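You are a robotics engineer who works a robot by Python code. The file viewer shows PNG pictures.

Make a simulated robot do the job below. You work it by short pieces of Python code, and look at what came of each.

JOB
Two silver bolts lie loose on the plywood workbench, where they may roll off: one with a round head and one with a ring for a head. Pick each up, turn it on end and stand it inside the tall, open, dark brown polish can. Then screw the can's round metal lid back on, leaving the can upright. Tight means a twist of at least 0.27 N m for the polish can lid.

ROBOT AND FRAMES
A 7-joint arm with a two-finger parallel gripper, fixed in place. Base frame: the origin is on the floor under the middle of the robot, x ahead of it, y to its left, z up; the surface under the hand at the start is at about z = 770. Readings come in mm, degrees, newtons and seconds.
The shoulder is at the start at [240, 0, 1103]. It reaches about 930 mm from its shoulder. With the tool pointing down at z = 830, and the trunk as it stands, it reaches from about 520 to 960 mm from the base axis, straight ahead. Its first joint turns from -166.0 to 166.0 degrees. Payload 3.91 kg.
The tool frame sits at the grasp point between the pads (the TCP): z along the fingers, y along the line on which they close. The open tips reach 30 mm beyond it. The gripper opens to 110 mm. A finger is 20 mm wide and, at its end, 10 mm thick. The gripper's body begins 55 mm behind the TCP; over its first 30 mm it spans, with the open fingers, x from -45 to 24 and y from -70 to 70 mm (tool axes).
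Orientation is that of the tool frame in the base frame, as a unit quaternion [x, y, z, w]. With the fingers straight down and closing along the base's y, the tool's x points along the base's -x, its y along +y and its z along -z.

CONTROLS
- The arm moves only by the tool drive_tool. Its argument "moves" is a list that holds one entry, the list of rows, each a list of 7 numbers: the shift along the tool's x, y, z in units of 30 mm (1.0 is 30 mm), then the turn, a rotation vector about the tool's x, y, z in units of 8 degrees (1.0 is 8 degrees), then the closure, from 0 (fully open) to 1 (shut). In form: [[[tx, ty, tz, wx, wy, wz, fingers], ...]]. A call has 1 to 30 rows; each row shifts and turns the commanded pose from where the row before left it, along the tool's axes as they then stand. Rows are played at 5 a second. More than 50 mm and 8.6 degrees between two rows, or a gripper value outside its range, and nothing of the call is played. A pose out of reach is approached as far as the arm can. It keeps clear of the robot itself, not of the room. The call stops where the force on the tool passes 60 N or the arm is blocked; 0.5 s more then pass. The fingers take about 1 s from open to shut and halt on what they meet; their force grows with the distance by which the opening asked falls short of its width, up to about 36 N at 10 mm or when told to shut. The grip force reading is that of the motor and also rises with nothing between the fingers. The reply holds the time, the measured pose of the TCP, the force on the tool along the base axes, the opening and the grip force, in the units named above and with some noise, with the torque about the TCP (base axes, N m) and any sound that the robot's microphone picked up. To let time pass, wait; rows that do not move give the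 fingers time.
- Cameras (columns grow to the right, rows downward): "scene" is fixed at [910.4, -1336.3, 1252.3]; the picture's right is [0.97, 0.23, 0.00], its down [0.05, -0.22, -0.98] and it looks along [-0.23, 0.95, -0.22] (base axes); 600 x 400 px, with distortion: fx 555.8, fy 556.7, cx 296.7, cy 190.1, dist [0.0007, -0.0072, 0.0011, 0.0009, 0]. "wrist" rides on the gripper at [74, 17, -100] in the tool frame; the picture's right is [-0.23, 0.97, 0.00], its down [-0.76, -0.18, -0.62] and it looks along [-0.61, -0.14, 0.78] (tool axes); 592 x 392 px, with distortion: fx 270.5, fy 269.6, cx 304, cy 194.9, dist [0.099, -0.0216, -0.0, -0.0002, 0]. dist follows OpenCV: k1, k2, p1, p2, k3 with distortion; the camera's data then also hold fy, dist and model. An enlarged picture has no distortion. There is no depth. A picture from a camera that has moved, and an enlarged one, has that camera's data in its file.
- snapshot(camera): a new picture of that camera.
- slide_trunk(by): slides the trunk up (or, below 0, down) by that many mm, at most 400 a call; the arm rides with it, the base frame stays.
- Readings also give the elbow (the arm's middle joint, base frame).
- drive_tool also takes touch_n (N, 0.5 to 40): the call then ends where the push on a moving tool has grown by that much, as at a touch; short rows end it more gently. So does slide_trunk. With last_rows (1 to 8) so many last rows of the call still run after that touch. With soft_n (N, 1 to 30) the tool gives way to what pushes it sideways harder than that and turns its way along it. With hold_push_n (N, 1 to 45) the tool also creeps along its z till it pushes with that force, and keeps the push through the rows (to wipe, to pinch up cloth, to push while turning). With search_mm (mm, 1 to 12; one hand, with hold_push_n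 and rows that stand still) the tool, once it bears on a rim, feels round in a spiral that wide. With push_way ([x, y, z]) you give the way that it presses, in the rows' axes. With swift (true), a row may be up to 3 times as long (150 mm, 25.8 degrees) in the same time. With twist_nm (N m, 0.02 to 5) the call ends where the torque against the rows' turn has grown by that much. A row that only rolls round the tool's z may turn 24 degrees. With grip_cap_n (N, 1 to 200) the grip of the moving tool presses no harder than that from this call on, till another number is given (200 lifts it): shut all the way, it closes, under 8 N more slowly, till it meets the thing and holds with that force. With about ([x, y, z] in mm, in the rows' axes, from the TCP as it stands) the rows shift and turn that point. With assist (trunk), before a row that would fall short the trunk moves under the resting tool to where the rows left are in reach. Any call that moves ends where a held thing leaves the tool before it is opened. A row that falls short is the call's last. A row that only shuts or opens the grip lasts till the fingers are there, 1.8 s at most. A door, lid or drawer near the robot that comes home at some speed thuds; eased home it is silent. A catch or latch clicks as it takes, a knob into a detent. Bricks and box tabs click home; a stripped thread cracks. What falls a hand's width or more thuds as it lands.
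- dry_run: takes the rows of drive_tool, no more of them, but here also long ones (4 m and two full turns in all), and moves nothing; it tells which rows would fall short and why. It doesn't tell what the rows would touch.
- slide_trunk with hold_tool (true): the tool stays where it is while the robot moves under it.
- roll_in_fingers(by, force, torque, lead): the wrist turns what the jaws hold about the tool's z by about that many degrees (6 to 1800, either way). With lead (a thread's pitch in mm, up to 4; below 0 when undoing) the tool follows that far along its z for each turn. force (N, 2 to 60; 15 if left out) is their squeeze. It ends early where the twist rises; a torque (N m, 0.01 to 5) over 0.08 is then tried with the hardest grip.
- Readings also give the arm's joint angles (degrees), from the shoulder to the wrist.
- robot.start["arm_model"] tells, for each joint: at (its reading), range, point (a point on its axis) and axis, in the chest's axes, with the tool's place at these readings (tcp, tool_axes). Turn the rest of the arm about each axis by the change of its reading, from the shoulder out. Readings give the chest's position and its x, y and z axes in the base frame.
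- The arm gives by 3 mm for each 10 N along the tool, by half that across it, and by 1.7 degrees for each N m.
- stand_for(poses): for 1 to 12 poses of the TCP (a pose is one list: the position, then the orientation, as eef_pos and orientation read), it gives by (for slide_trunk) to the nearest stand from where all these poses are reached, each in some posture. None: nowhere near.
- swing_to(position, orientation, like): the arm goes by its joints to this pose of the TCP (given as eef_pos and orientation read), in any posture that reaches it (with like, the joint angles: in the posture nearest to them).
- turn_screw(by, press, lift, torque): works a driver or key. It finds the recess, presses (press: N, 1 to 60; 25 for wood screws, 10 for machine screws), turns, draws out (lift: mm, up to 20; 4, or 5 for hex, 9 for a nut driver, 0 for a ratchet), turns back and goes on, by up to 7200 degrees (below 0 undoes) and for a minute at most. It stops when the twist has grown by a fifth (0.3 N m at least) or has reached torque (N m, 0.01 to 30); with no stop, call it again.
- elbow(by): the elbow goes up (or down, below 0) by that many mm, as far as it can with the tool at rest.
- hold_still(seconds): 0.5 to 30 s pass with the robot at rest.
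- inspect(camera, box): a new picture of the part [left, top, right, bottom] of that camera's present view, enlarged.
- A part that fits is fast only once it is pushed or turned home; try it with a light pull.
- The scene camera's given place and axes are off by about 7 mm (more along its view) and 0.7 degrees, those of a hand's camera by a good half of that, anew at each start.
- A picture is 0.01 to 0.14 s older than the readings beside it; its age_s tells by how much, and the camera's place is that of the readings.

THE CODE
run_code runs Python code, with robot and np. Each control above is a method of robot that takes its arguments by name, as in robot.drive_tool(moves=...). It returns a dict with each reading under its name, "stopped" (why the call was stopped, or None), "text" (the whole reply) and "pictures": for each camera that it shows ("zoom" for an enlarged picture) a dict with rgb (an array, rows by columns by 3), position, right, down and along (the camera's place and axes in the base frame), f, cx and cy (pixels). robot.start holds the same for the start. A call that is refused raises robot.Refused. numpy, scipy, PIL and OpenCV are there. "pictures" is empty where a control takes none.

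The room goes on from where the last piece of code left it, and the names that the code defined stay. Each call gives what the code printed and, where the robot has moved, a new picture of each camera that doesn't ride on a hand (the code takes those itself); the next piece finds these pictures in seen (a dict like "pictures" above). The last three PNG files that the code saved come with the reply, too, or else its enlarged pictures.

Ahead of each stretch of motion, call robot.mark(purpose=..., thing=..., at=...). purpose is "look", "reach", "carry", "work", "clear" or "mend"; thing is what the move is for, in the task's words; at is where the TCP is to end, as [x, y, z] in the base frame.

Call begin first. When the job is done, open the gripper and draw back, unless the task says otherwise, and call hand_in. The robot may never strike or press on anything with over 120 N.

Request:
begin()

```text
The code runs in /workdir/runs/start0.
t: 0.0
eef_pos: [507.2, 228.2, 1221.8]
orientation: [0.0, 1.0, 0.0, 0.0]
force: [0.4, -0.4, -0.2]
wrist_torque: [0.03, 0.05, 0.01]
grip_width: 110.3
grasp_force: 0.1
joint angles: [-101.3, 111.5, 52.1, 108.6, -125.8, -115.2, -23.0]
elbow: [205.4, 325.1, 1254.1]
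trunk travel left (down, up): [-618.0, 65.0]
chest position: [140.3, -0.4, 1101.8]
chest axes: [[1.0, -0.0002, 0.0], [0.0002, 1.0, 0.0], [0.0, 0.0, 1.0]]
at 0 s; pictures: scene
```

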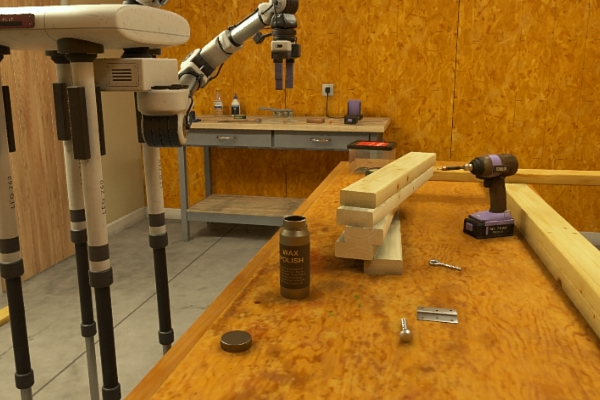

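```python
from PIL import Image
import cv2
print(robot.start.keys())
print(robot.start['arm_model'])
p=robot.start['pictures']['scene']
print({k:v for k,v in p.items() if k!='rgb'})
Z={}
for n,b in dict(can=[235,205,355,305],lid=[200,315,275,365],bolts=[380,245,480,355]).items():
    r=robot.inspect(camera='scene',box=b)
    Z[n]=r['pictures']['zoom']
    print(n,{k:v for k,v in Z[n].items() if k!='rgb'},Z[n]['rgb'].shape)
    Image.fromarray(Z[n]['rgb']).save(n+'.png')
```

```text
dict_keys(['stopped', 'text', 't', 'eef_pos', 'orientation', 'force', 'wrist_torque', 'grip_width', 'grasp_force', 'joint angles', 'elbow', 'trunk travel left (down, up)', 'chest position', 'chest axes', 'pictures', 'arm_model'])
{'at': [-101.26, 111.52, 52.08, 108.55, -125.82, -115.16, -23.01], 'range': [[-164.0, 164.0], [-66.0, 124.0], [-147.0, 147.0], [2.0, 147.0], [-164.0, 164.0], [-115.0, 115.0], [-172.0, 172.0]], 'point': [[100.0, 0.0, 100.0], [100.0, 0.0, 0.0], [80.4, 98.5, 39.6], [63.5, 326.1, 152.2], [162.5, 315.1, 219.9], [366.4, 228.4, 324.0], [366.5, 228.4, 254.0]], 'axis': [[0.0, 0.0, -1.0], [0.9808, 0.1952, 0.0], [-0.1816, 0.9124, 0.3668], [0.5463, 0.4038, -0.7338], [0.833, -0.3539, 0.4253], [-0.3911, -0.9204, 0.0], [0.0001, 0.0, -1.0]], 'slides': [False, False, False, False, False, False, False], 'tcp': [366.5, 228.4, 119.0], 'tool_axes': [[-1.0, 0.0002, -0.0001], [0.0002, 1.0, 0.0], [0.0001, 0.0, -1.0]]}
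{'position': array([  910.4, -1336.3,  1252.3]), 'right': array([0.9726, 0.2324, 0.    ]), 'down': array([ 0.0515, -0.2156, -0.9751]), 'along': array([-0.2267,  0.9484, -0.2217]), 'f': 555.8, 'cx': 296.7, 'cy': 190.1, 'fy': 556.7, 'dist': array([ 0.0007, -0.0072,  0.0011,  0.0009,  0.    ]), 'model': 'radial', 'age_s': 0.091}
can {'position': array([  910.4, -1336.3,  1252.3]), 'right': array([0.9726, 0.2324, 0.    ]), 'down': array([ 0.0515, -0.2156, -0.9751]), 'along': array([-0.2267,  0.9484, -0.2217]), 'f': 2202.8, 'cx': 306.8, 'cy': -58.9, 'age_s': 0.091} (396, 600, 3)
lid {'position': array([  910.4, -1336.3,  1252.3]), 'right': array([0.9726, 0.2324, 0.    ]), 'down': array([ 0.0515, -0.2156, -0.9751]), 'along': array([-0.2267,  0.9484, -0.2217]), 'f': 4409.5, 'cx': 769.7, 'cy': -988.8, 'age_s': 0.091} (396, 600, 3)
bolts {'position': array([  910.4, -1336.3,  1252.3]), 'right': array([0.9726, 0.2324, 0.    ]), 'down': array([ 0.0515, -0.2156, -0.9751]), 'along': array([-0.2267,  0.9484, -0.2217]), 'f': 2005.2, 'cx': -180.3, 'cy': -197.5, 'age_s': 0.091} (396, 600, 3)
at 0 s; pictures: can.png, lid.png, bolts.png
```

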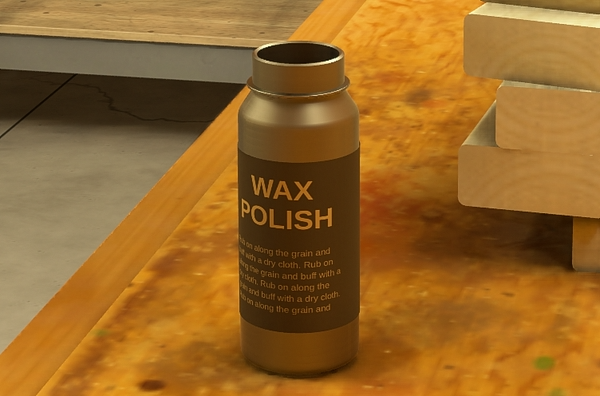

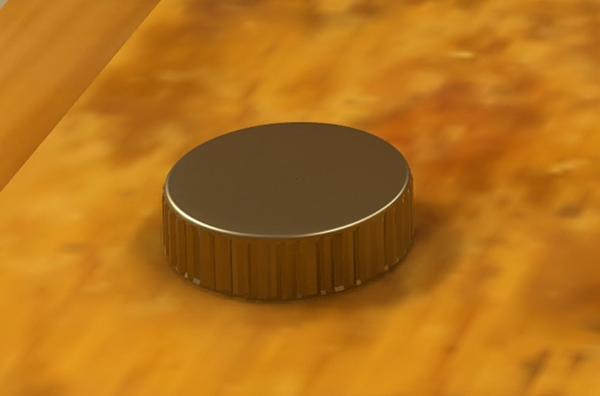

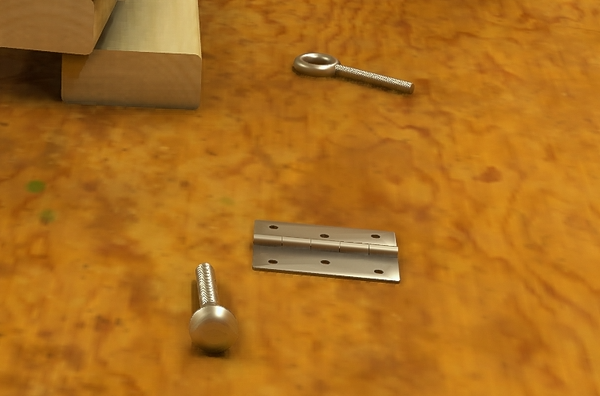

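```python
from scipy.spatial.transform import Rotation as Rot
np.set_printoptions(precision=2,suppress=True,linewidth=150)
def ray(p,u,v):
    if 'dist' in p:
        K=np.array([[p['f'],0,p['cx']],[0,p.get('fy',p['f']),p['cy']],[0,0,1]])
        x,y=cv2.undistortPoints(np.array([[[u,v]]],float),K,np.array(p['dist']))[0,0]
    else:
        x=(u-p['cx'])/p['f'];y=(v-p['cy'])/p.get('fy',p['f'])
    d=np.array(p['along'])+x*np.array(p['right'])+y*np.array(p['down'])
    return np.array(p['position'],float),d/np.linalg.norm(d)
def onz(p,u,v,z):
    o,d=ray(p,u,v);return o+d*(z-o[2])/d[2]
def proj(p,X):
    X=np.atleast_2d(X)-p['position']
    c=np.stack([X@p['right'],X@p['down'],X@p['along']],1)
    K=np.array([[p['f'],0,p['cx']],[0,p.get('fy',p['f']),p['cy']],[0,0,1]])
    return cv2.projectPoints(c,np.zeros(3),np.zeros(3),K,np.array(p.get('dist',np.zeros(5)),float))[0][:,0]
print('can base front',onz(Z['can'],300,378,770),'left/right',onz(Z['can'],243,355,770),onz(Z['can'],357,355,770))
print('lid',onz(Z['lid'],290,301,770),onz(Z['lid'],164,245,770),onz(Z['lid'],414,235,770))
print('ring',onz(Z['bolts'],315,65,774),onz(Z['bolts'],412,88,774),onz(Z['bolts'],293,62,774))
print('round',onz(Z['bolts'],213,328,780),onz(Z['bolts'],204,266,774))
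print('hinge',[onz(Z['bolts'],*q,770) for q in [(256,220),(396,232),(400,282),(252,268)]])
print('wood',onz(Z['bolts'],62,103,770),onz(Z['bolts'],200,109,770))
for n,b in dict(ring=[420,250,480,280],round=[385,310,430,350],wide=[300,130,600,300]).items():
    r=robot.inspect(camera='scene',box=b)
    Z[n]=r['pictures']['zoom']
    Image.fromarray(Z[n]['rgb']).save(n+'.png')
```

```text
can base front [ 655.38 -284.88  770.  ] left/right [ 618.35 -262.93  770.  ] [ 678.3 -248.6  770. ]
lid [ 608.38 -518.02  770.  ] [ 573.07 -501.34  770.  ] [ 625.46 -484.2   770.  ]
ring [938.17   2.12 774.  ] [1000.51  -27.77  774.  ] [923.51   4.67 774.  ]
round [ 888.19 -408.53  780.  ] [ 880.02 -327.37  774.  ]
hinge [array([ 905.45, -252.89,  770.  ]), array([ 981.93, -250.84,  770.  ]), array([ 981.53, -314.07,  770.  ]), array([ 904.95, -315.38,  770.  ])]
wood [777.37 -98.29 770.  ] [865.69 -88.07 770.  ]
at 0 s; pictures: ring.png, round.png, wide.png
```

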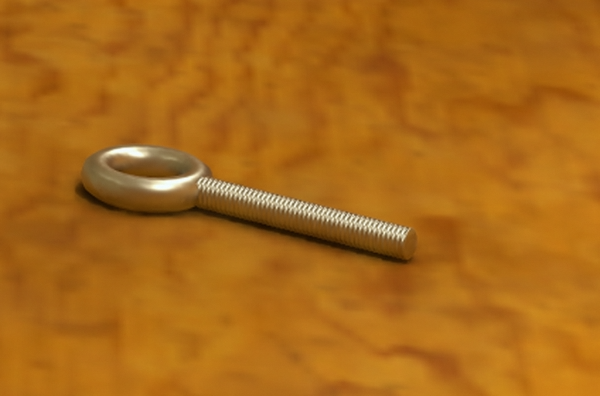

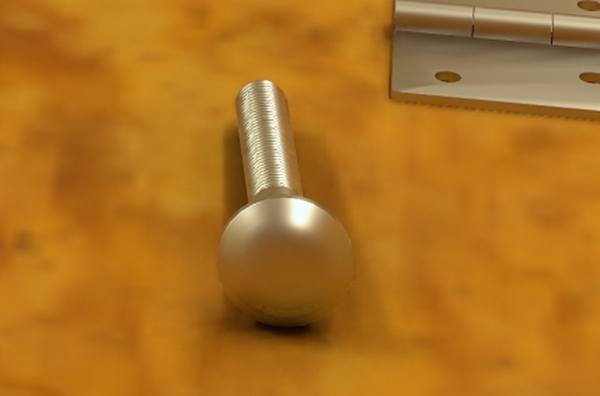

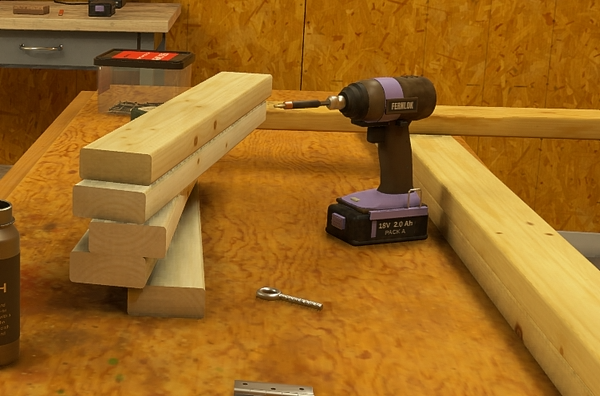

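```python
r=robot.snapshot(camera='wrist');W0=r['pictures']['wrist']
print({k:v for k,v in W0.items() if k!='rgb'})
Image.fromarray(W0['rgb']).resize((1184,784),Image.LANCZOS).save('w.png')
S0=robot.snapshot(camera='scene')['pictures']['scene']
Image.fromarray(S0['rgb']).resize((1200,800),Image.LANCZOS).save('s.png')
```

```text
{'position': array([ 434. ,  246.4, 1321.9]), 'right': array([0.23, 0.97, 0.  ]), 'down': array([ 0.76, -0.18,  0.62]), 'along': array([ 0.61, -0.14, -0.78]), 'f': 270.5, 'cx': 304.0, 'cy': 194.9, 'fy': 269.6, 'dist': array([ 0.1 , -0.02, -0.  , -0.  ,  0.  ]), 'model': 'radial', 'age_s': 0.05}
at 0 s; pictures: w.png, s.png
```

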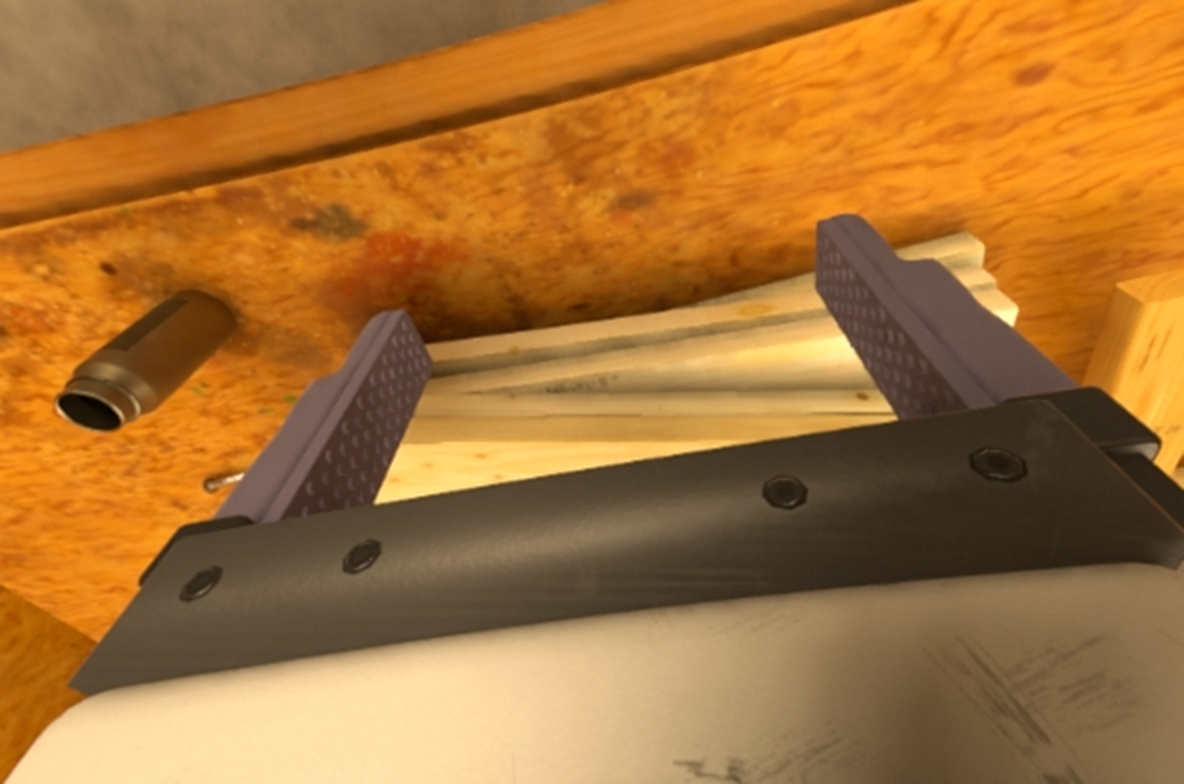

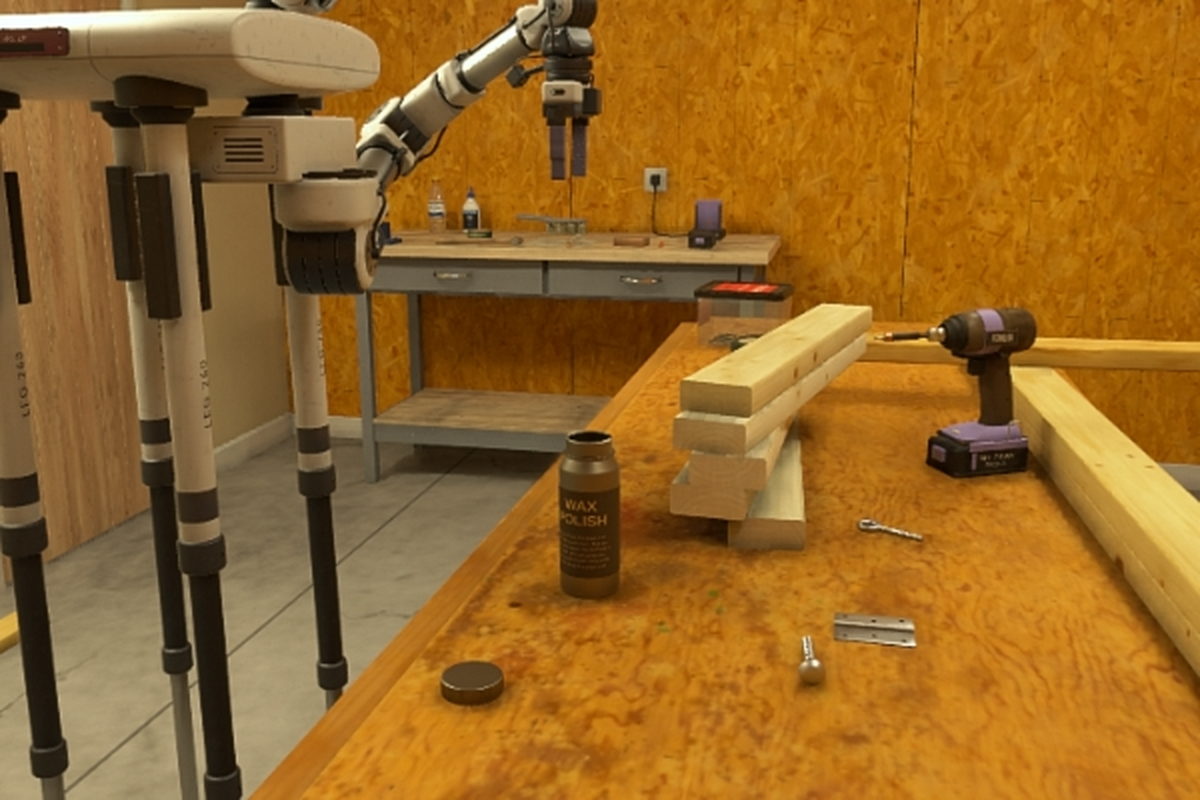

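```python
r=robot.inspect(camera='wrist',box=[10,135,145,255]);Z['wcan']=r['pictures']['zoom']
Image.fromarray(Z['wcan']['rgb']).resize((1184,784),Image.LANCZOS).save('w.png')
print({k:v for k,v in Z['wcan'].items() if k!='rgb'},Z['wcan']['rgb'].shape)
r=robot.inspect(camera='scene',box=[265,208,325,248]);Z['neck']=r['pictures']['zoom']
Image.fromarray(Z['neck']['rgb']).resize((1200,792),Image.LANCZOS).save('s.png')
print({k:v for k,v in Z['neck'].items() if k!='rgb'},Z['neck']['rgb'].shape)
```

```text
{'position': array([ 434. ,  246.4, 1321.9]), 'right': array([0.23, 0.97, 0.  ]), 'down': array([ 0.76, -0.18,  0.62]), 'along': array([ 0.61, -0.14, -0.78]), 'f': 911.7, 'cx': 970.0, 'cy': 195.8, 'age_s': 0.05} (393, 592, 3)
{'position': array([  910.4, -1336.3,  1252.3]), 'right': array([0.97, 0.23, 0.  ]), 'down': array([ 0.05, -0.22, -0.98]), 'along': array([-0.23,  0.95, -0.22]), 'f': 5516.6, 'cx': 316.7, 'cy': -177.8, 'age_s': 0.091} (396, 600, 3)
at 0 s; pictures: w.png, s.png
```

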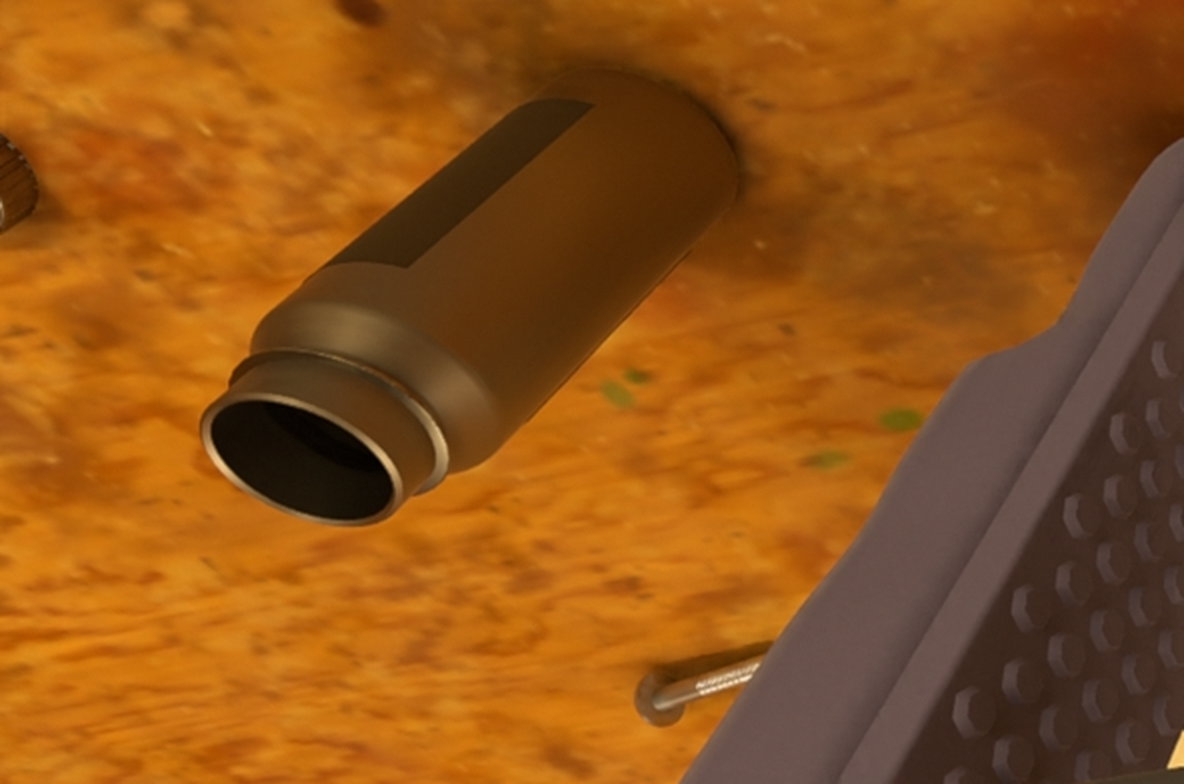

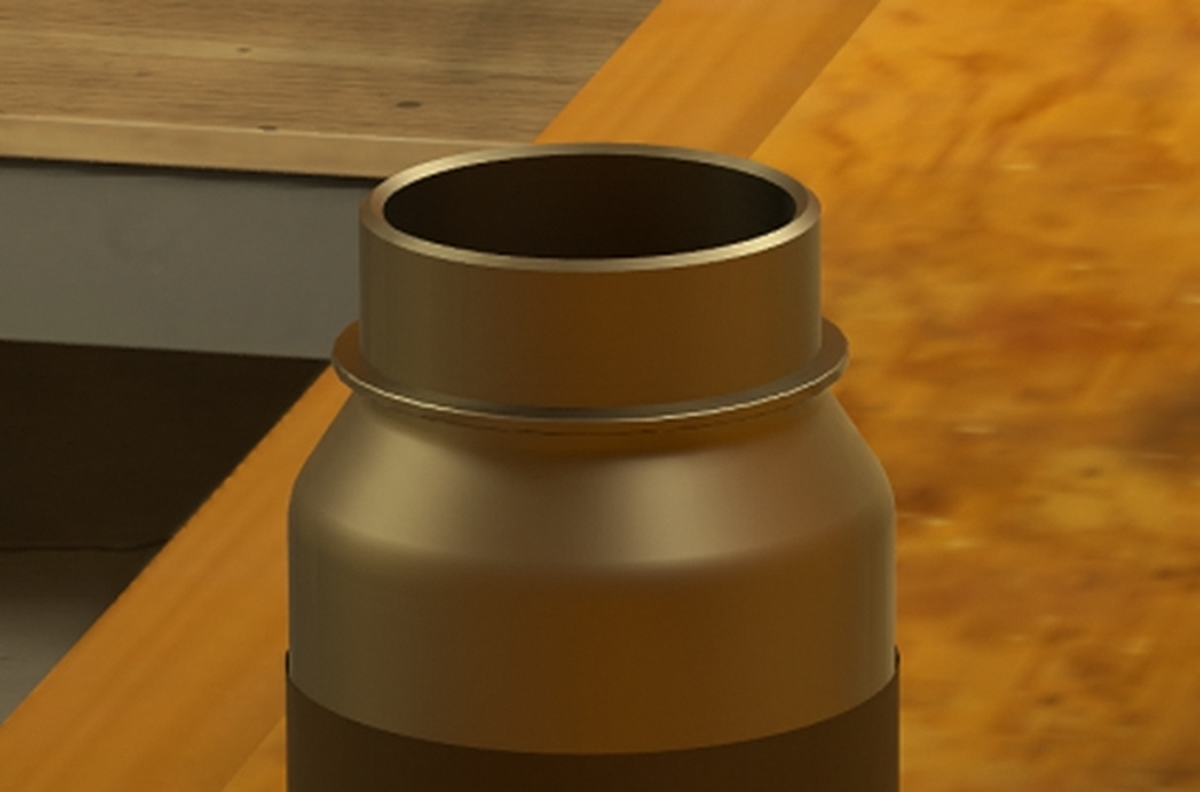

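```python
def tri(*rs):
    A=np.zeros((3,3));b=np.zeros(3)
    for o,d in rs:
        M=np.eye(3)-np.outer(d,d);A+=M;b+=M@o
    X=np.linalg.solve(A,b)
    return X,[float(np.round(np.linalg.norm(np.cross(X-o,d)),2)) for o,d in rs]
def h(u,v): return (u+.5)/2-.5,(v+.5)/2-.5
X,e=tri(ray(Z['neck'],*h(590,206)),ray(Z['wcan'],*h(302,460)));print('mouth',X,e)
dep=(X-Z['neck']['position'])@Z['neck']['along']
s=dep/5516.6/2
print('outer',461*s,'inner',412*s,'collar',517*s,'body',606*s,'neck h',145*s)
print('head',tri(ray(Z['round'],286,260),ray(Z['wcan'],*h(659,698))))
print('green',tri(ray(Z['bolts'],36,186),ray(Z['wcan'],*h(900,419))))
print('green2',tri(ray(Z['bolts'],47,216),ray(Z['wcan'],*h(829,460))))
print('brown',tri(ray(Z['can'],152,385),ray(Z['wcan'],*h(360,8))))
```

```text
mouth [ 649.92 -265.77  942.21] [0.09, 0.09]
outer 47.76165831624946 inner 42.68503953643119 collar 53.56350835032749 body 62.78430572591578 neck h 15.022647409666316
head (array([ 888.11, -427.4 ,  788.93]), [1.02, 1.02])
green (array([ 779.66, -248.25,  775.84]), [0.1, 0.1])
green2 (array([ 791.45, -287.52,  775.85]), [0.39, 0.39])
brown (array([ 584.55, -321.61,  774.7 ]), [0.75, 0.75])
at 0 s; pictures: none, as the robot has not moved
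```

```python
Zw=Z['wide']
print('top board',[onz(Zw,*q,965) for q in [(80,150),(152,153),(272,75),(222,72)]])
print('4th',[onz(Zw,*q,927) for q in [(73,183),(146,187),(267,103)]])
print('3rd',[onz(Zw,*q,889) for q in [(89,222),(166,225),(197,183)]])
print('2nd',[onz(Zw,*q,851) for q in [(70,253),(147,258)]])
print('1st',[onz(Zw,*q,813) for q in [(128,288),(205,290),(200,203)]], onz(Zw,205,319,775))
print('drill',[onz(Zw,*q,775) for q in [(326,235),(356,247),(428,240)]])
print('right beam',[onz(Zw,*q,775) for q in [(430,215),(560,396)]])
print('ring',onz(Z['ring'],147,176,779),onz(Z['ring'],410,244,779),onz(Z['ring'],82,176,779),onz(Z['ring'],212,176,779))
print('round',onz(Z['round'],286,258,787),onz(Z['round'],261,103,780))
AM=robot.start['arm_model']
q0=np.array(AM['at']);PT=np.array(AM['point']);AX=np.array(AM['axis']);AX/=np.linalg.norm(AX,axis=1)[:,None];RG=np.array(AM['range'])
def fk(q,chest):
    R=np.eye(3);t=np.zeros(3);pts=[];axs=[]
    for i in range(7):
        pts.append(R@PT[i]+t+chest);axs.append(R@AX[i])
        Ri=Rot.from_rotvec(AX[i]*np.radians(q[i]-q0[i])).as_matrix()
        t=R@(PT[i]-Ri@PT[i])+t;R=R@Ri
    return R@np.array(AM['tcp'])+t+chest,R@np.array(AM['tool_axes']).T,np.array(pts),np.array(axs)
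ch=np.array(robot.start['chest position'])
print(fk(q0,ch))
print(np.linalg.norm(PT[3]-PT[1]),np.linalg.norm(PT[5]-PT[3]))
r=robot.inspect(camera='scene',box=[215,0,355,95]);Z['hand']=r['pictures']['zoom']
Image.fromarray(Z['hand']['rgb']).resize((1200,792),Image.LANCZOS).save('s.png')
r=robot.inspect(camera='wrist',box=[140,140,260,220]);Z['f1']=r['pictures']['zoom']
Image.fromarray(Z['f1']['rgb']).resize((1184,784),Image.LANCZOS).save('w.png')
r=robot.inspect(camera='wrist',box=[380,95,500,175]);Z['f2']=r['pictures']['zoom']
Image.fromarray(Z['f2']['rgb']).resize((1184,784),Image.LANCZOS).save('w2.png')
```

```text
top board [array([716.35, -93.1 , 965.  ]), array([798.85, -89.18, 965.  ]), array([935.22, 525.46, 965.  ]), array([854.29, 538.77, 965.  ])]
4th [array([ 709.97, -100.27,  927.  ]), array([794.15, -98.8 , 927.  ]), array([929.22, 475.96, 927.  ])]
3rd [array([ 733.31, -126.02,  889.  ]), array([ 819.73, -117.54,  889.  ]), array([842.74,  81.44, 889.  ])]
2nd [array([ 712.32, -128.06,  851.  ]), array([ 800.32, -125.63,  851.  ])]
1st [array([ 779.67, -124.73,  813.  ]), array([ 865.93, -110.93,  813.  ]), array([839.68, 261.3 , 813.  ])] [ 867.12 -103.29  775.  ]
drill [array([1019.76,  268.23,  775.  ]), array([1057.5 ,  219.59,  775.  ]), array([1159.42,  277.09,  775.  ])]
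right beam [array([1179.9 ,  412.22,  775.  ]), array([1215.2 , -228.48,  775.  ])]
ring [939.25  -9.89 779.  ] [999.37 -42.72 779.  ] [923.85 -13.57 779.  ] [954.65  -6.21 779.  ]
round [ 888.86 -421.73  787.  ] [ 881.05 -346.15  780.  ]
(array([ 506.8,  228. , 1220.8]), array([[-1.,  0.,  0.],
       [ 0.,  1.,  0.],
       [-0.,  0., -1.]]), array([[ 240.3,   -0.4, 1201.8],
       [ 240.3,   -0.4, 1101.8],
       [ 220.7,   98.1, 1141.4],
       [ 203.8,  325.7, 1254. ],
       [ 302.8,  314.7, 1321.7],
       [ 506.7,  228. , 1425.8],
       [ 506.8,  228. , 1355.8]]), array([[ 0.  ,  0.  , -1.  ],
       [ 0.98,  0.2 ,  0.  ],
       [-0.18,  0.91,  0.37],
       [ 0.55,  0.4 , -0.73],
       [ 0.83, -0.35,  0.43],
       [-0.39, -0.92,  0.  ],
       [ 0.  ,  0.  , -1.  ]]))
361.71577239595183 361.67518576756135
at 0 s; pictures: s.png, w.png, w2.png
```

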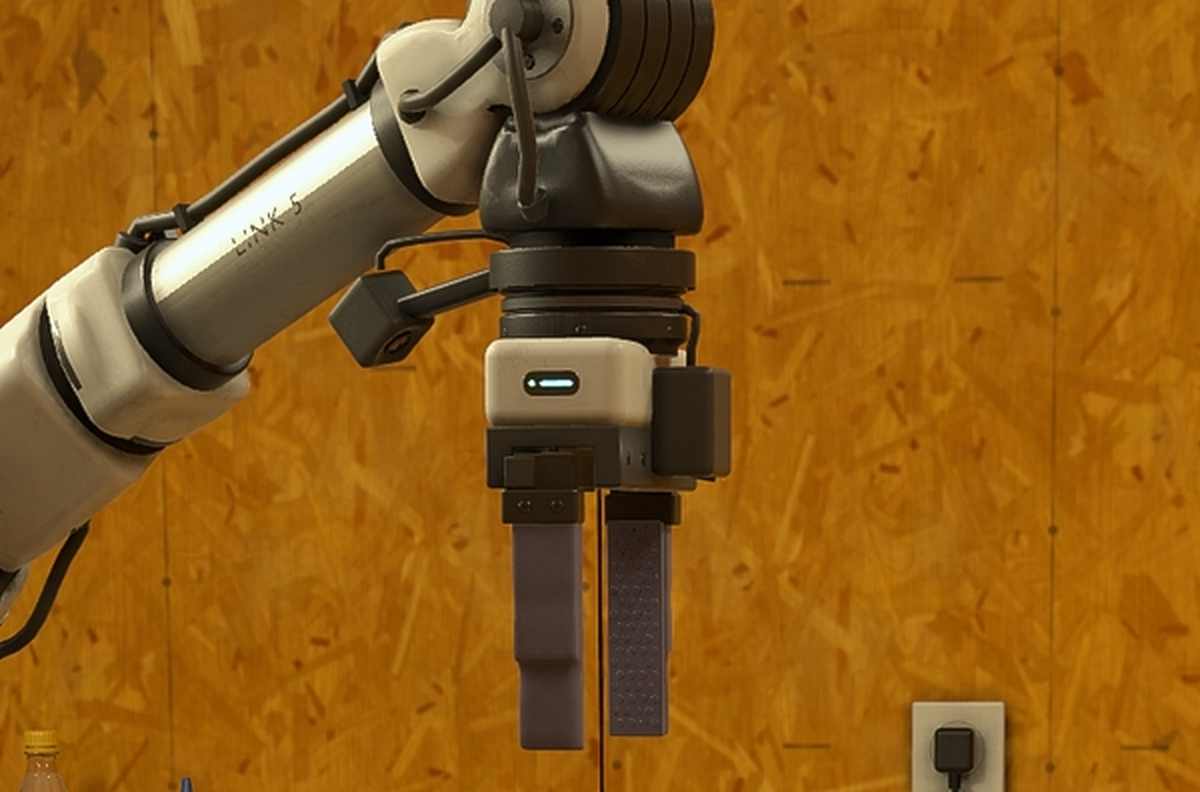

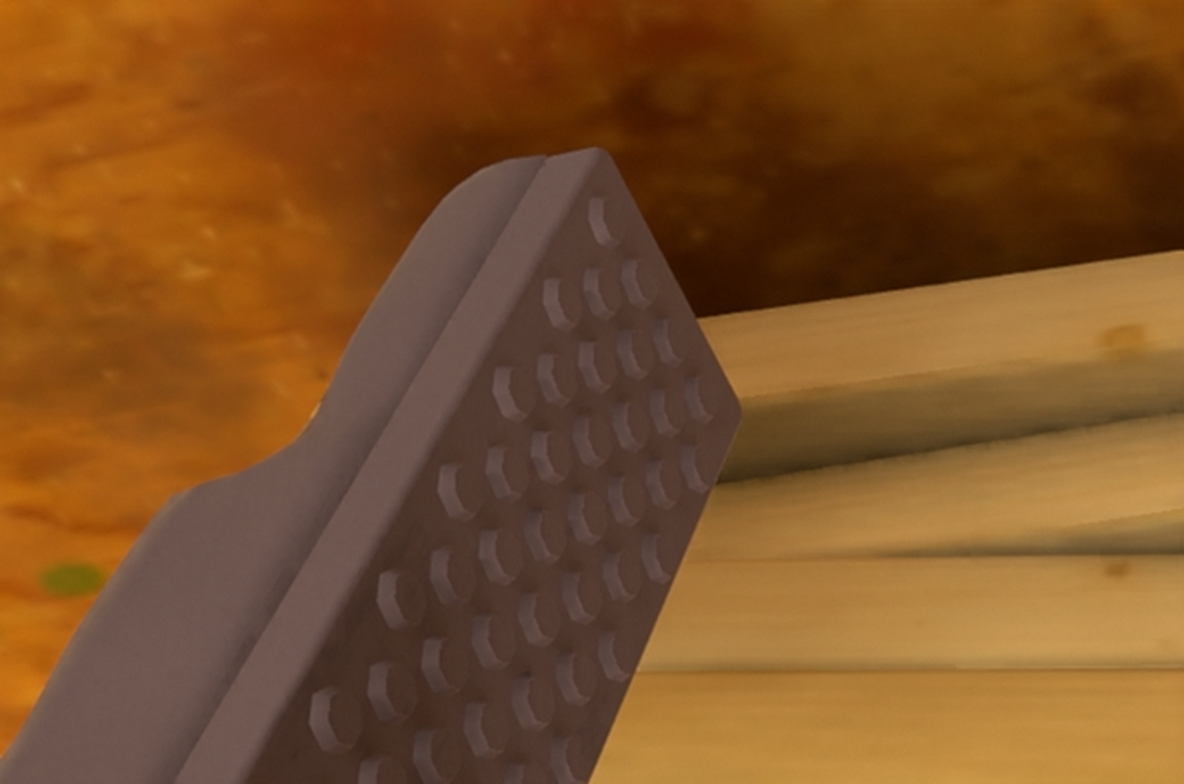

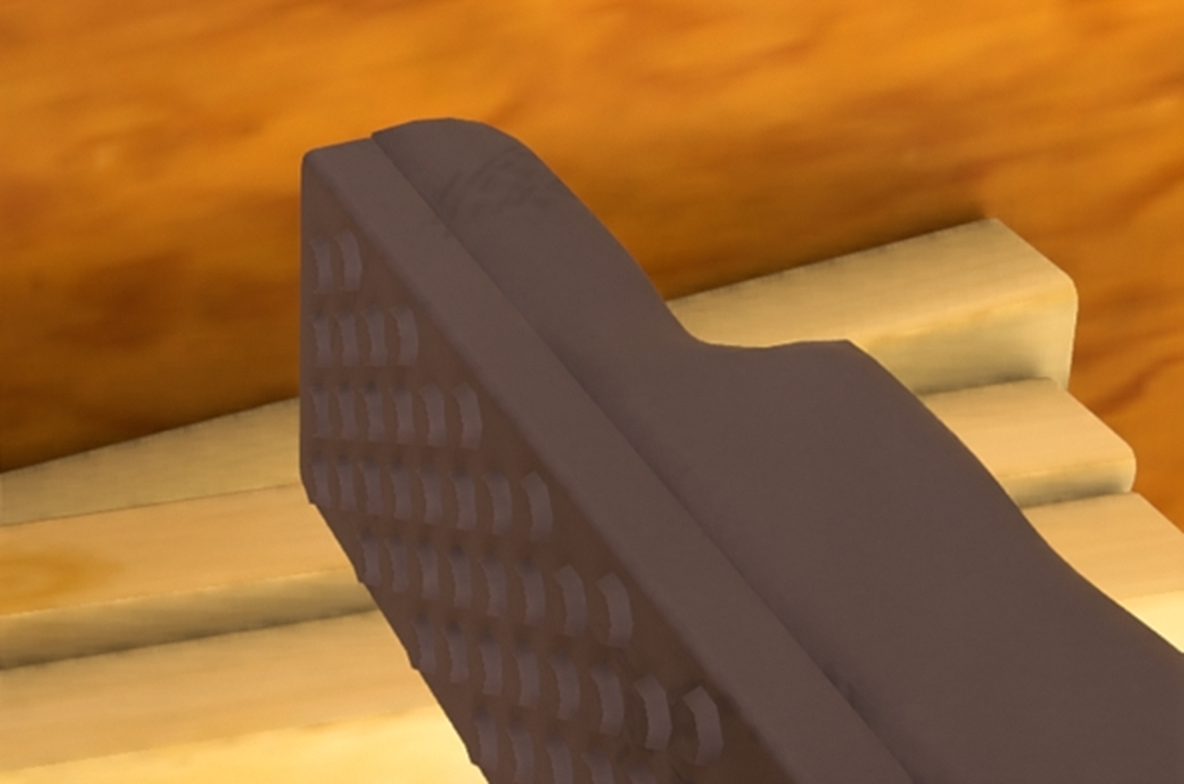

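```python
st=robot.start
def pose(r): return np.array(r['eef_pos'],float),Rot.from_quat(r['orientation']).as_matrix()
P,R=pose(st)
def on_tool_plane(p,u,v,P,R,ax,val):
    o,d=ray(p,u,v);o=R.T@(o-P);d=R.T@d
    return o+d*(val-o[ax])/d[ax]
print('cam in tool',R.T@(W0['position']-P))
print([on_tool_plane(Z['f1'],*h(*q),P,R,1,-55) for q in [(604,146),(743,408)]])
print([on_tool_plane(Z['f2'],*h(*q),P,R,1,55) for q in [(303,152),(300,482)]])
print('scene tips',(proj(Z['hand'],[P+R@np.array(q) for q in [(10,55,30),(-10,55,30),(10,-65,30),(-10,-55,30)]])+.5)*2-.5)
def rows_from(path,P,R,grip):
    rows=[]
    g=np.broadcast_to(grip,(len(path),))
    for (p,r),gi in zip(path,g):
        rows.append([*map(float,R.T@(p-P)/30),*map(float,np.degrees(Rot.from_matrix(R.T@r).as_rotvec())/8),float(gi)]);P,R=p,r
    return rows
def Rtool(az,lean):
    # az: azimuth of -x_tool when pointing down; lean>0 tips the fingers toward that azimuth
    return Rot.from_euler('z',az,degrees=True).as_matrix()@Rot.from_euler('y',-lean,degrees=True).as_matrix()@np.diag([-1.,1,-1])
print(Rtool(0,15))
r=robot.dry_run(moves=[rows_from([(np.array([850,20,1100.]),Rtool(-20,12)),(np.array([950,-22,950.]),Rtool(-28,12)),(np.array([955,-22,806.]),Rtool(-28,12))],P,R,0.6)])
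print(r)
```

```text
cam in tool [  73.2   18.2 -100.1]
[array([ 10.01, -55.  ,  34.32]), array([ -9.14, -55.  ,  34.31])]
[array([12.96, 55.  , 27.54]), array([-5.73, 55.  , 27.94])]
scene tips [[626.69 705.8 ]
 [681.41 706.28]
 [536.98 718.8 ]
 [603.16 718.19]]
[[-0.97  0.    0.26]
 [ 0.    1.    0.  ]
 [-0.26  0.   -0.97]]
{'stopped': None, 'text': 'every row is in reach', 'every row is in reach': '', 'pictures': {}}
at 0 s; pictures: scene
```

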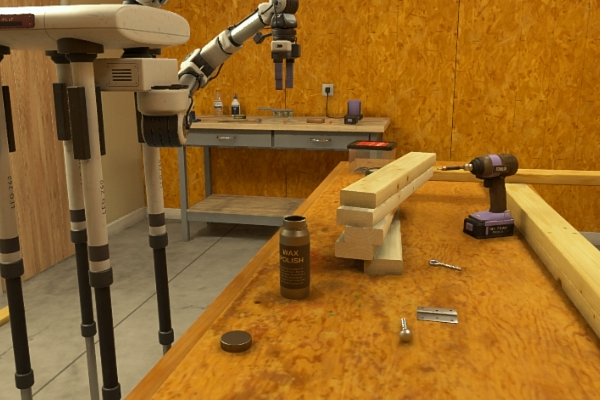

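```python
from scipy.interpolate import PchipInterpolator, CubicSpline
def spline_path(W,step=40.,rstep=7.,nmin=3,ease=0.25):
    # W rows: x,y,z,az,lean
    W=np.array(W,float)
    d=np.maximum(np.linalg.norm(np.diff(W[:,:3],axis=0),axis=1)/step,np.linalg.norm(np.diff(W[:,3:],axis=0),axis=1)/rstep)
    s=np.r_[0,np.cumsum(d)]
    f=PchipInterpolator(s,W)
    ss=np.linspace(0,s[-1],600);Q=f(ss)
    dd=np.maximum(np.linalg.norm(np.diff(Q[:,:3],axis=0),axis=1)/step,np.linalg.norm(np.diff(Q[:,3:],axis=0),axis=1)/rstep)
    L=np.r_[0,np.cumsum(dd)]
    n=max(nmin,int(np.ceil(L[-1]+2)))
    v=np.ones(n)
    for i,k in enumerate([.35,.7]):
        if n>2*i+1: v[i]=k;v[-1-i]=k
    c=np.cumsum(v)/v.sum()*L[-1]
    Q=f(np.interp(c,L,ss))
    return [(q[:3],Rtool(q[3],q[4])) for q in Q]
def W2p(W): return [(np.array(w[:3],float),Rtool(w[3],w[4])) for w in W]
for azd in (-120,-135,-150):
    seq=[[780,80,1130,-18,8],[930,-5,1020,-28,10],[959,-20,807,-28,10],[945,-30,900,-28,10],[900,-170,1030,-55,0],[780,-270,1060,-95,-40],[635,-285,1030,azd,-80],[635,-285,960,azd,-80],
         [640,-300,1010,azd,-75],[780,-340,990,-105,-30],[870,-340,900,-84,20],[881,-345,807,-84,22],[870,-340,900,-84,20],[780,-330,1040,-105,-30],[635,-285,1050,azd,-73],[635,-285,960,azd,-73],
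         [620,-330,1010,azd,-60],[600,-480,950,-60,-10],[600,-503,810,0,0],[600,-480,950,30,0],[650,-266,1000,110,0],[650,-266,960,110,0]]
    for k in (8,16,22):
        try:
            print(azd,k,robot.dry_run(moves=[rows_from(W2p(seq[:k]),P,R,0.6)])['text'])
        except robot.Refused as e: print(azd,k,'refused',e)
```

```text
-120 8 would fall short: row 7 (row 7: joint 2, 6 at its end (1 is at the shoulder); short by 62.0 mm and 20.0 degrees; another posture of the arm reaches the last pose; with assist the robot looks for a place from which the rows are in reach)
-120 16 would fall short: row 7, 9, 15, 16 (row 7: joint 2, 6 at its end (1 is at the shoulder); short by 62.0 mm and 20.0 degrees; another posture of the arm reaches the last pose; with assist the robot looks for a place from which the rows are in reach)
-120 22 would fall short: row 7, 9, 15, 16, 21, 22 (row 7: joint 2, 6 at its end (1 is at the shoulder); short by 62.0 mm and 20.0 degrees; another posture of the arm reaches the last pose; with assist the robot looks for a place from which the rows are in reach)
-135 8 would fall short: row 7 (row 7: joint 2, 6 at its end (1 is at the shoulder); short by 51.0 mm and 19.0 degrees; another posture of the arm reaches the last pose; with assist the robot looks for a place from which the rows are in reach)
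-135 16 would fall short: row 7, 15 (row 7: joint 2, 6 at its end (1 is at the shoulder); short by 51.0 mm and 19.0 degrees; another posture of the arm reaches the last pose; with assist the robot looks for a place from which the rows are in reach)
-135 22 would fall short: row 7, 15, 21, 22 (row 7: joint 2, 6 at its end (1 is at the shoulder); short by 51.0 mm and 19.0 degrees; another posture of the arm reaches the last pose; with assist the robot looks for a place from which the rows are in reach)
-150 8 would fall short: row 7 (row 7: joint 2, 6 at its end (1 is at the shoulder); short by 28.0 mm and 12.0 degrees; another posture of the arm reaches the last pose; with assist the robot looks for a place from which the rows are in reach)
-150 16 would fall short: row 7, 15 (row 7: joint 2, 6 at its end (1 is at the shoulder); short by 28.0 mm and 12.0 degrees; another posture of the arm reaches the last pose; with assist the robot looks for a place from which the rows are in reach)
-150 22 would fall short: row 7, 15, 21, 22 (row 7: joint 2, 6 at its end (1 is at the shoulder); short by 28.0 mm and 12.0 degrees; another posture of the arm reaches the last pose; with assist the robot looks for a place from which the rows are in reach)
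at 0 s; pictures: scene
```

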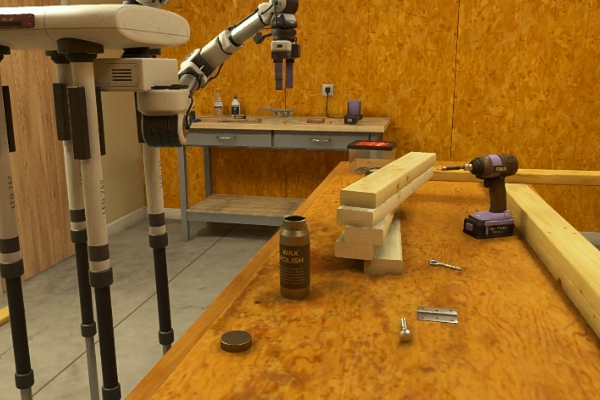

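```python
from scipy.optimize import least_squares
def swivel(pts):
    S,E,Wr=pts[1],pts[3],pts[5]
    a=(Wr-S)/np.linalg.norm(Wr-S);up=np.array([0,0,1.])-a*a[2];up/=np.linalg.norm(up);left=np.cross(up,a)
    return np.degrees(np.arctan2((E-S)@left,(E-S)@up))
def ik(Pt,Rt,qi,chest,sw=None,w=0.02):
    def f(q):
        p,r,pts,_=fk(q,chest)
        e=[*(p-Pt),*(np.degrees(Rot.from_matrix(r@Rt.T).as_rotvec())*3),*((q-qi)*w)]
        if sw is not None: e.append((swivel(pts)-sw)*0.2)
        return np.array(e)
    s=least_squares(f,np.clip(qi,RG[:,0]+.01,RG[:,1]-.01),bounds=(RG[:,0],RG[:,1]),max_nfev=60)
    return s.x,np.linalg.norm(s.fun[:6])
def sim(seq,q,chest,sws=None,n=5):
    for i in range(1,len(seq)):
        a,b=np.array(seq[i-1],float),np.array(seq[i],float)
        em=0
        for t in np.linspace(0,1,n+1)[1:]:
            w=a+(b-a)*t
            q,e=ik(w[:3],Rtool(w[3],w[4]),q,chest,None if sws is None else sws[i-1]+(sws[i]-sws[i-1])*t);em=max(e,em)
        pts=fk(q,chest)[2]
        print(np.round(b).astype(int),'q',np.round(q).astype(int),'err %.1f sw %.0f'%(em,swivel(pts)),'E',pts[3].astype(int),'W',pts[5].astype(int))
    return q
s0=[[507,228,1222,0,0],[780,80,1130,-18,8],[930,-5,1020,-28,10],[959,-20,807,-28,10]]
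qp=sim(s0,q0,ch)
for azd in (-150,-170,-190,150,120,100):
    print(azd)
    s1=[s0[-1],[945,-30,900,-28,10],[900,-170,1030,-28+(azd+28)*.25,0],[780,-270,1060,-28+(azd+28)*.65,-40],[635,-270,1030,azd,-80],[635,-270,960,azd,-80]]
    sim(s1,qp,ch)
    print(robot.dry_run(moves=[rows_from(W2p(s0[1:]+s1[1:]),P,R,0.6)])['text'])
```

```text
[ 780   80 1130  -18    8] q [ -57  110   76   87 -107  -97  -17] err 0.0 sw 86 E [ 451  262 1232] W [ 752   88 1332]
[ 930   -5 1020  -28   10] q [-29 100  87  56 -97 -88   1] err 0.0 sw 88 E [ 565  142 1167] W [ 898   11 1221]
[959 -20 807 -28  10] q [-22  84  95  44 -90 -72   6] err 0.0 sw 88 E [ 584  101 1058] W [ 927   -3 1008]
-150
[945 -30 900 -28  10] q [-26  91  92  54 -92 -79   0] err 0.0 sw 88 E [ 579  125 1107] W [ 913  -13 1101]
[ 900 -170 1030  -58    0] q [ -8 102  90  44 -98 -99  22] err 0.0 sw 86 E [ 594   13 1175] W [ 899 -169 1234]
[ 780 -270 1060 -107  -40] q [   7  113  108   64  -91 -115   46] err 0.0 sw 63 E [ 569  -77 1230] W [ 740 -395 1217]
[ 635 -270 1030 -150  -80] q [  10  124  120  118  -68 -115   34] err 15.0 sw 46 E [ 538  -86 1288] W [ 465 -365 1070]
[ 635 -270  960 -150  -80] q [  19  119  132  116  -69 -115   24] err 8.2 sw 42 E [ 540 -132 1255] W [ 460 -370  995]
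would fall short: row 7 (row 7: joint 2, 6 at its end (1 is at the shoulder); short by 27.0 mm and 10.0 degrees; another posture of the arm reaches the last pose; with assist the robot looks for a place from which the rows are in reach)
-170
[945 -30 900 -28  10] q [-26  91  92  54 -92 -79   0] err 0.0 sw 88 E [ 579  125 1107] W [ 913  -13 1101]
[ 900 -170 1030  -64    0] q [ -8 102  89  44 -98 -99  27] err 0.0 sw 86 E [ 594   13 1175] W [ 899 -169 1234]
[ 780 -270 1060 -120  -40] q [   3  112  102   73  -84 -112   53] err 0.0 sw 67 E [ 574  -50 1230] W [ 713 -383 1217]
[ 635 -270 1030 -170  -80] q [   2  123  116  131  -49 -112   40] err 0.0 sw 49 E [ 547  -42 1287] W [ 436 -304 1065]
[ 635 -270  960 -170  -80] q [   7  115  125  128  -43 -115   34] err 0.0 sw 51 E [ 569  -68 1234] W [ 436 -304  995]
every row is in reach
-190
[945 -30 900 -28  10] q [-26  91  92  54 -92 -79   0] err 0.0 sw 88 E [ 579  125 1107] W [ 913  -13 1101]
[ 900 -170 1030  -68    0] q [ -8 102  89  44 -98 -99  32] err 0.0 sw 86 E [ 594   13 1174] W [ 899 -169 1234]
[ 780 -270 1060 -133  -40] q [  -2  114  100   82  -81 -106   60] err 0.0 sw 67 E [ 573  -24 1240] W [ 689 -365 1217]
[ 635 -270 1030 -190  -80] q [-11 124 113 141 -28 -99  47] err 0.0 sw 50 E [ 547   24 1291] W [ 436 -234 1065]
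[ 635 -270  960 -190  -80] q [  -4  115  125  138  -19 -104   43] err 0.0 sw 52 E [ 576   -3 1236] W [ 436 -234  995]
every row is in reach
150
[945 -30 900 -28  10] q [-26  91  92  54 -92 -79   0] err 0.0 sw 88 E [ 579  125 1107] W [ 913  -13 1101]
[ 900 -170 1030   16    0] q [ -8 102  91  44 -99 -98 -53] err 0.0 sw 85 E [ 593   13 1177] W [ 899 -169 1234]
[ 780 -270 1060   88  -40] q [ -29   95   79   86 -117  -68 -144] err 0.0 sw 95 E [ 570  142 1141] W [ 785 -138 1217]
[ 635 -270 1030  150  -80] q [ 102   24  -65  145 -164   72   15] err 27.4 sw -158 E [ 239 -163  778] W [ 452 -184 1070]
[ 635 -270  960  150  -80] q [ -46   47  103  143 -164   71  -57] err 13.0 sw 130 E [442 161 849] W [ 458 -170  991]
would fall short: row 7, 8 (row 7: joint 2, 7 at its end (1 is at the shoulder); short by 93.0 mm and 46.0 degrees; another posture of the arm reaches the last pose; with assist the robot looks for a place from which the rows are in reach)
120
[945 -30 900 -28  10] q [-26  91  92  54 -92 -79   0] err 0.0 sw 88 E [ 579  125 1107] W [ 913  -13 1101]
[ 900 -170 1030    9    0] q [ -8 102  91  44 -99 -98 -46] err 0.0 sw 85 E [ 593   13 1177] W [ 899 -169 1234]
[ 780 -270 1060   68  -40] q [ -23   94   77   74 -124  -82 -122] err 0.0 sw 98 E [ 584  105 1133] W [ 828 -147 1217]
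[ 635 -270 1030  120  -80] q [ -43  124  113  140 -145   38 -145] err 0.0 sw 50 E [ 487  184 1290] W [ 533  -95 1065]
[ 635 -270  960  120  -80] q [ -37  114  123  138 -139   43 -139] err 0.0 sw 54 E [ 526  181 1228] W [533 -95 995]
every row is in reach
100
[945 -30 900 -28  10] q [-26  91  92  54 -92 -79   0] err 0.0 sw 88 E [ 579  125 1107] W [ 913  -13 1101]
[ 900 -170 1030    4    0] q [ -8 102  91  44 -99 -98 -41] err 0.0 sw 85 E [ 593   13 1177] W [ 899 -169 1234]
[ 780 -270 1060   55  -40] q [ -17   94   77   65 -127  -92 -108] err 0.0 sw 99 E [ 592   73 1135] W [ 855 -161 1217]
[ 635 -270 1030  100  -80] q [ -54   75   89  130  -95  -21 -164] err 0.0 sw 104 E [ 471  262 1010] W [ 599  -71 1065]
[ 635 -270  960  100  -80] q [ -57   68   98  128  -95  -20 -152] err 0.0 sw 107 E [452 257 961] W [599 -71 995]
every row is in reach
at 0 s; pictures: scene
```

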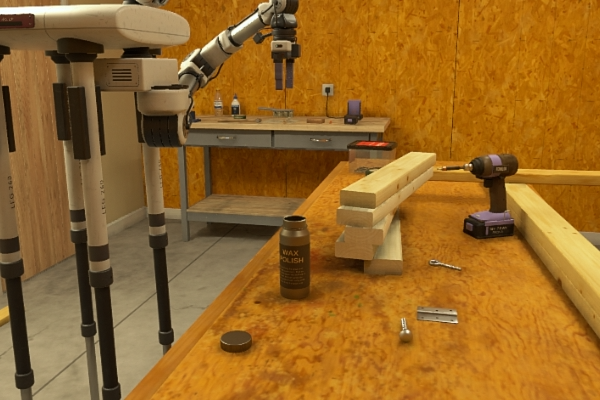

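```python
P1=np.array([915,2,1050.]);R1=Rtool(-28,10)
q1,e=ik(P1,R1,np.array([-29,100,87,56,-97,-88,1.]),ch,sw=55,w=0.001);print(q1,e)
for t in np.linspace(0,1,9):
    p,r,pts,_=fk(q0+(q1-q0)*t,ch);print(p,r[:,2],pts[3])
s0=[[*P1,-28,10],[959,-20,807,-28,10]]
qp=sim(s0,q1,ch)
s1=[s0[-1],[950,-25,900,-28,10],[890,-170,1030,4,0],[770,-270,1050,58,-40],[645,-240,1030,105,-80],[645,-240,960,105,-80]]
qd=sim(s1,qp,ch)
```

```text
[ -29.07  118.27  115.1    59.23 -127.89  -75.53    5.92] 1.3064524592170651e-05
[ 506.8  228.  1220.8] [ 0.  0. -1.] [ 203.8  325.7 1254. ]
[ 570.71  211.55 1201.05] [-0.01 -0.09 -1.  ] [ 258.13  326.75 1255.08]
[ 631.81  189.11 1177.55] [-0.03 -0.16 -0.99] [ 311.27  319.08 1255.86]
[ 689.03  162.17 1151.26] [-0.04 -0.2  -0.98] [ 361.85  303.17 1256.43]
[ 741.82  132.3  1123.76] [-0.04 -0.22 -0.98] [ 408.62  279.71 1256.88]
[ 790.22  100.9  1097.19] [-0.02 -0.21 -0.98] [ 450.52  249.54 1257.28]
[ 834.75   68.82 1074.13] [ 0.02 -0.18 -0.98] [ 486.67  213.67 1257.73]
[ 876.15   36.14 1057.45] [ 0.07 -0.14 -0.99] [ 516.38  173.16 1258.3 ]
[ 915.    2. 1050.] [ 0.15 -0.08 -0.98] [ 539.16  129.14 1259.08]
[959 -20 807 -28  10] q [ -18   95  124   44 -120  -61    9] err 0.0 sw 57 E [ 591   84 1110] W [ 927   -3 1008]
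[950 -25 900 -28  10] q [ -21  104  121   52 -122  -66    6] err 0.0 sw 56 E [ 580  100 1171] W [ 918   -8 1101]
[ 890 -170 1030    4    0] q [  -6  116  123   49 -131  -85  -37] err 0.0 sw 50 E [ 573    5 1241] W [ 889 -169 1234]
[ 770 -270 1050   58  -40] q [ -18  117  113   70 -164  -74  -93] err 0.0 sw 57 E [ 562   69 1251] W [ 839 -158 1207]
[ 645 -240 1030  105  -80] q [ -58   95   99  132 -162   -1 -106] err 0.0 sw 82 E [ 460  285 1127] W [ 592  -45 1065]
[ 645 -240  960  105  -80] q [ -58   86  106  130 -156   -1 -100] err 0.0 sw 87 E [ 460  284 1064] W [592 -45 995]
at 0 s; pictures: none, as the robot has not moved
```

```python
LOG={}
def show(r):
    print({k:r.get(k) for k in ['stopped','t','eef_pos','orientation','force','wrist_torque','grip_width','grasp_force','joint angles','elbow','chest position']})
    extra=[l for l in r['text'].split('\n') if not any(l.startswith(k) for k in ['t:','eef_pos','orientation','force','wrist_torque','grip_width','grasp_force','joint angles','elbow','chest','trunk travel'])]
    if extra: print(extra)
def save(p,n,s=2):
    im=Image.fromarray(p['rgb']);im.resize((im.width*s,im.height*s),Image.LANCZOS).save(n+'.png')
def snap(cam,name,box=None,sv=True):
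    r=robot.snapshot(camera=cam) if box is None else robot.inspect(camera=cam,box=[float(b) for b in box])
    p=r['pictures'][cam if box is None else 'zoom'];p['cam']=cam;p['read']={k:v for k,v in r.items() if k!='pictures'};p['st']=st
    Z[name]=p
    if sv: save(p,name)
    return p
robot.mark(purpose='reach',thing='bolt with a ring for a head',at=[959,-20,807])
st=robot.swing_to(position=P1.tolist(),orientation=Rot.from_matrix(R1).as_quat().tolist(),like=q1.tolist());show(st)
p=snap('wrist','w1');print(p['read'])
```

```text
{'stopped': None, 't': 3.0, 'eef_pos': [915.0, 2.8, 1051.8], 'orientation': [0.24, 0.967, -0.023, 0.085], 'force': [0.3, -0.4, 0.0], 'wrist_torque': [-0.02, 0.0, 0.0], 'grip_width': 110.3, 'grasp_force': 0.0, 'joint angles': [-30.3, 115.2, 108.8, 58.9, -122.0, -78.2, 4.1], 'elbow': [543.5, 137.4, 1243.6], 'chest position': [140.4, -0.4, 1101.3]}
{'stopped': None, 'text': 'taken', 'taken': ''}
at 3 s; pictures: scene, w1.png
```

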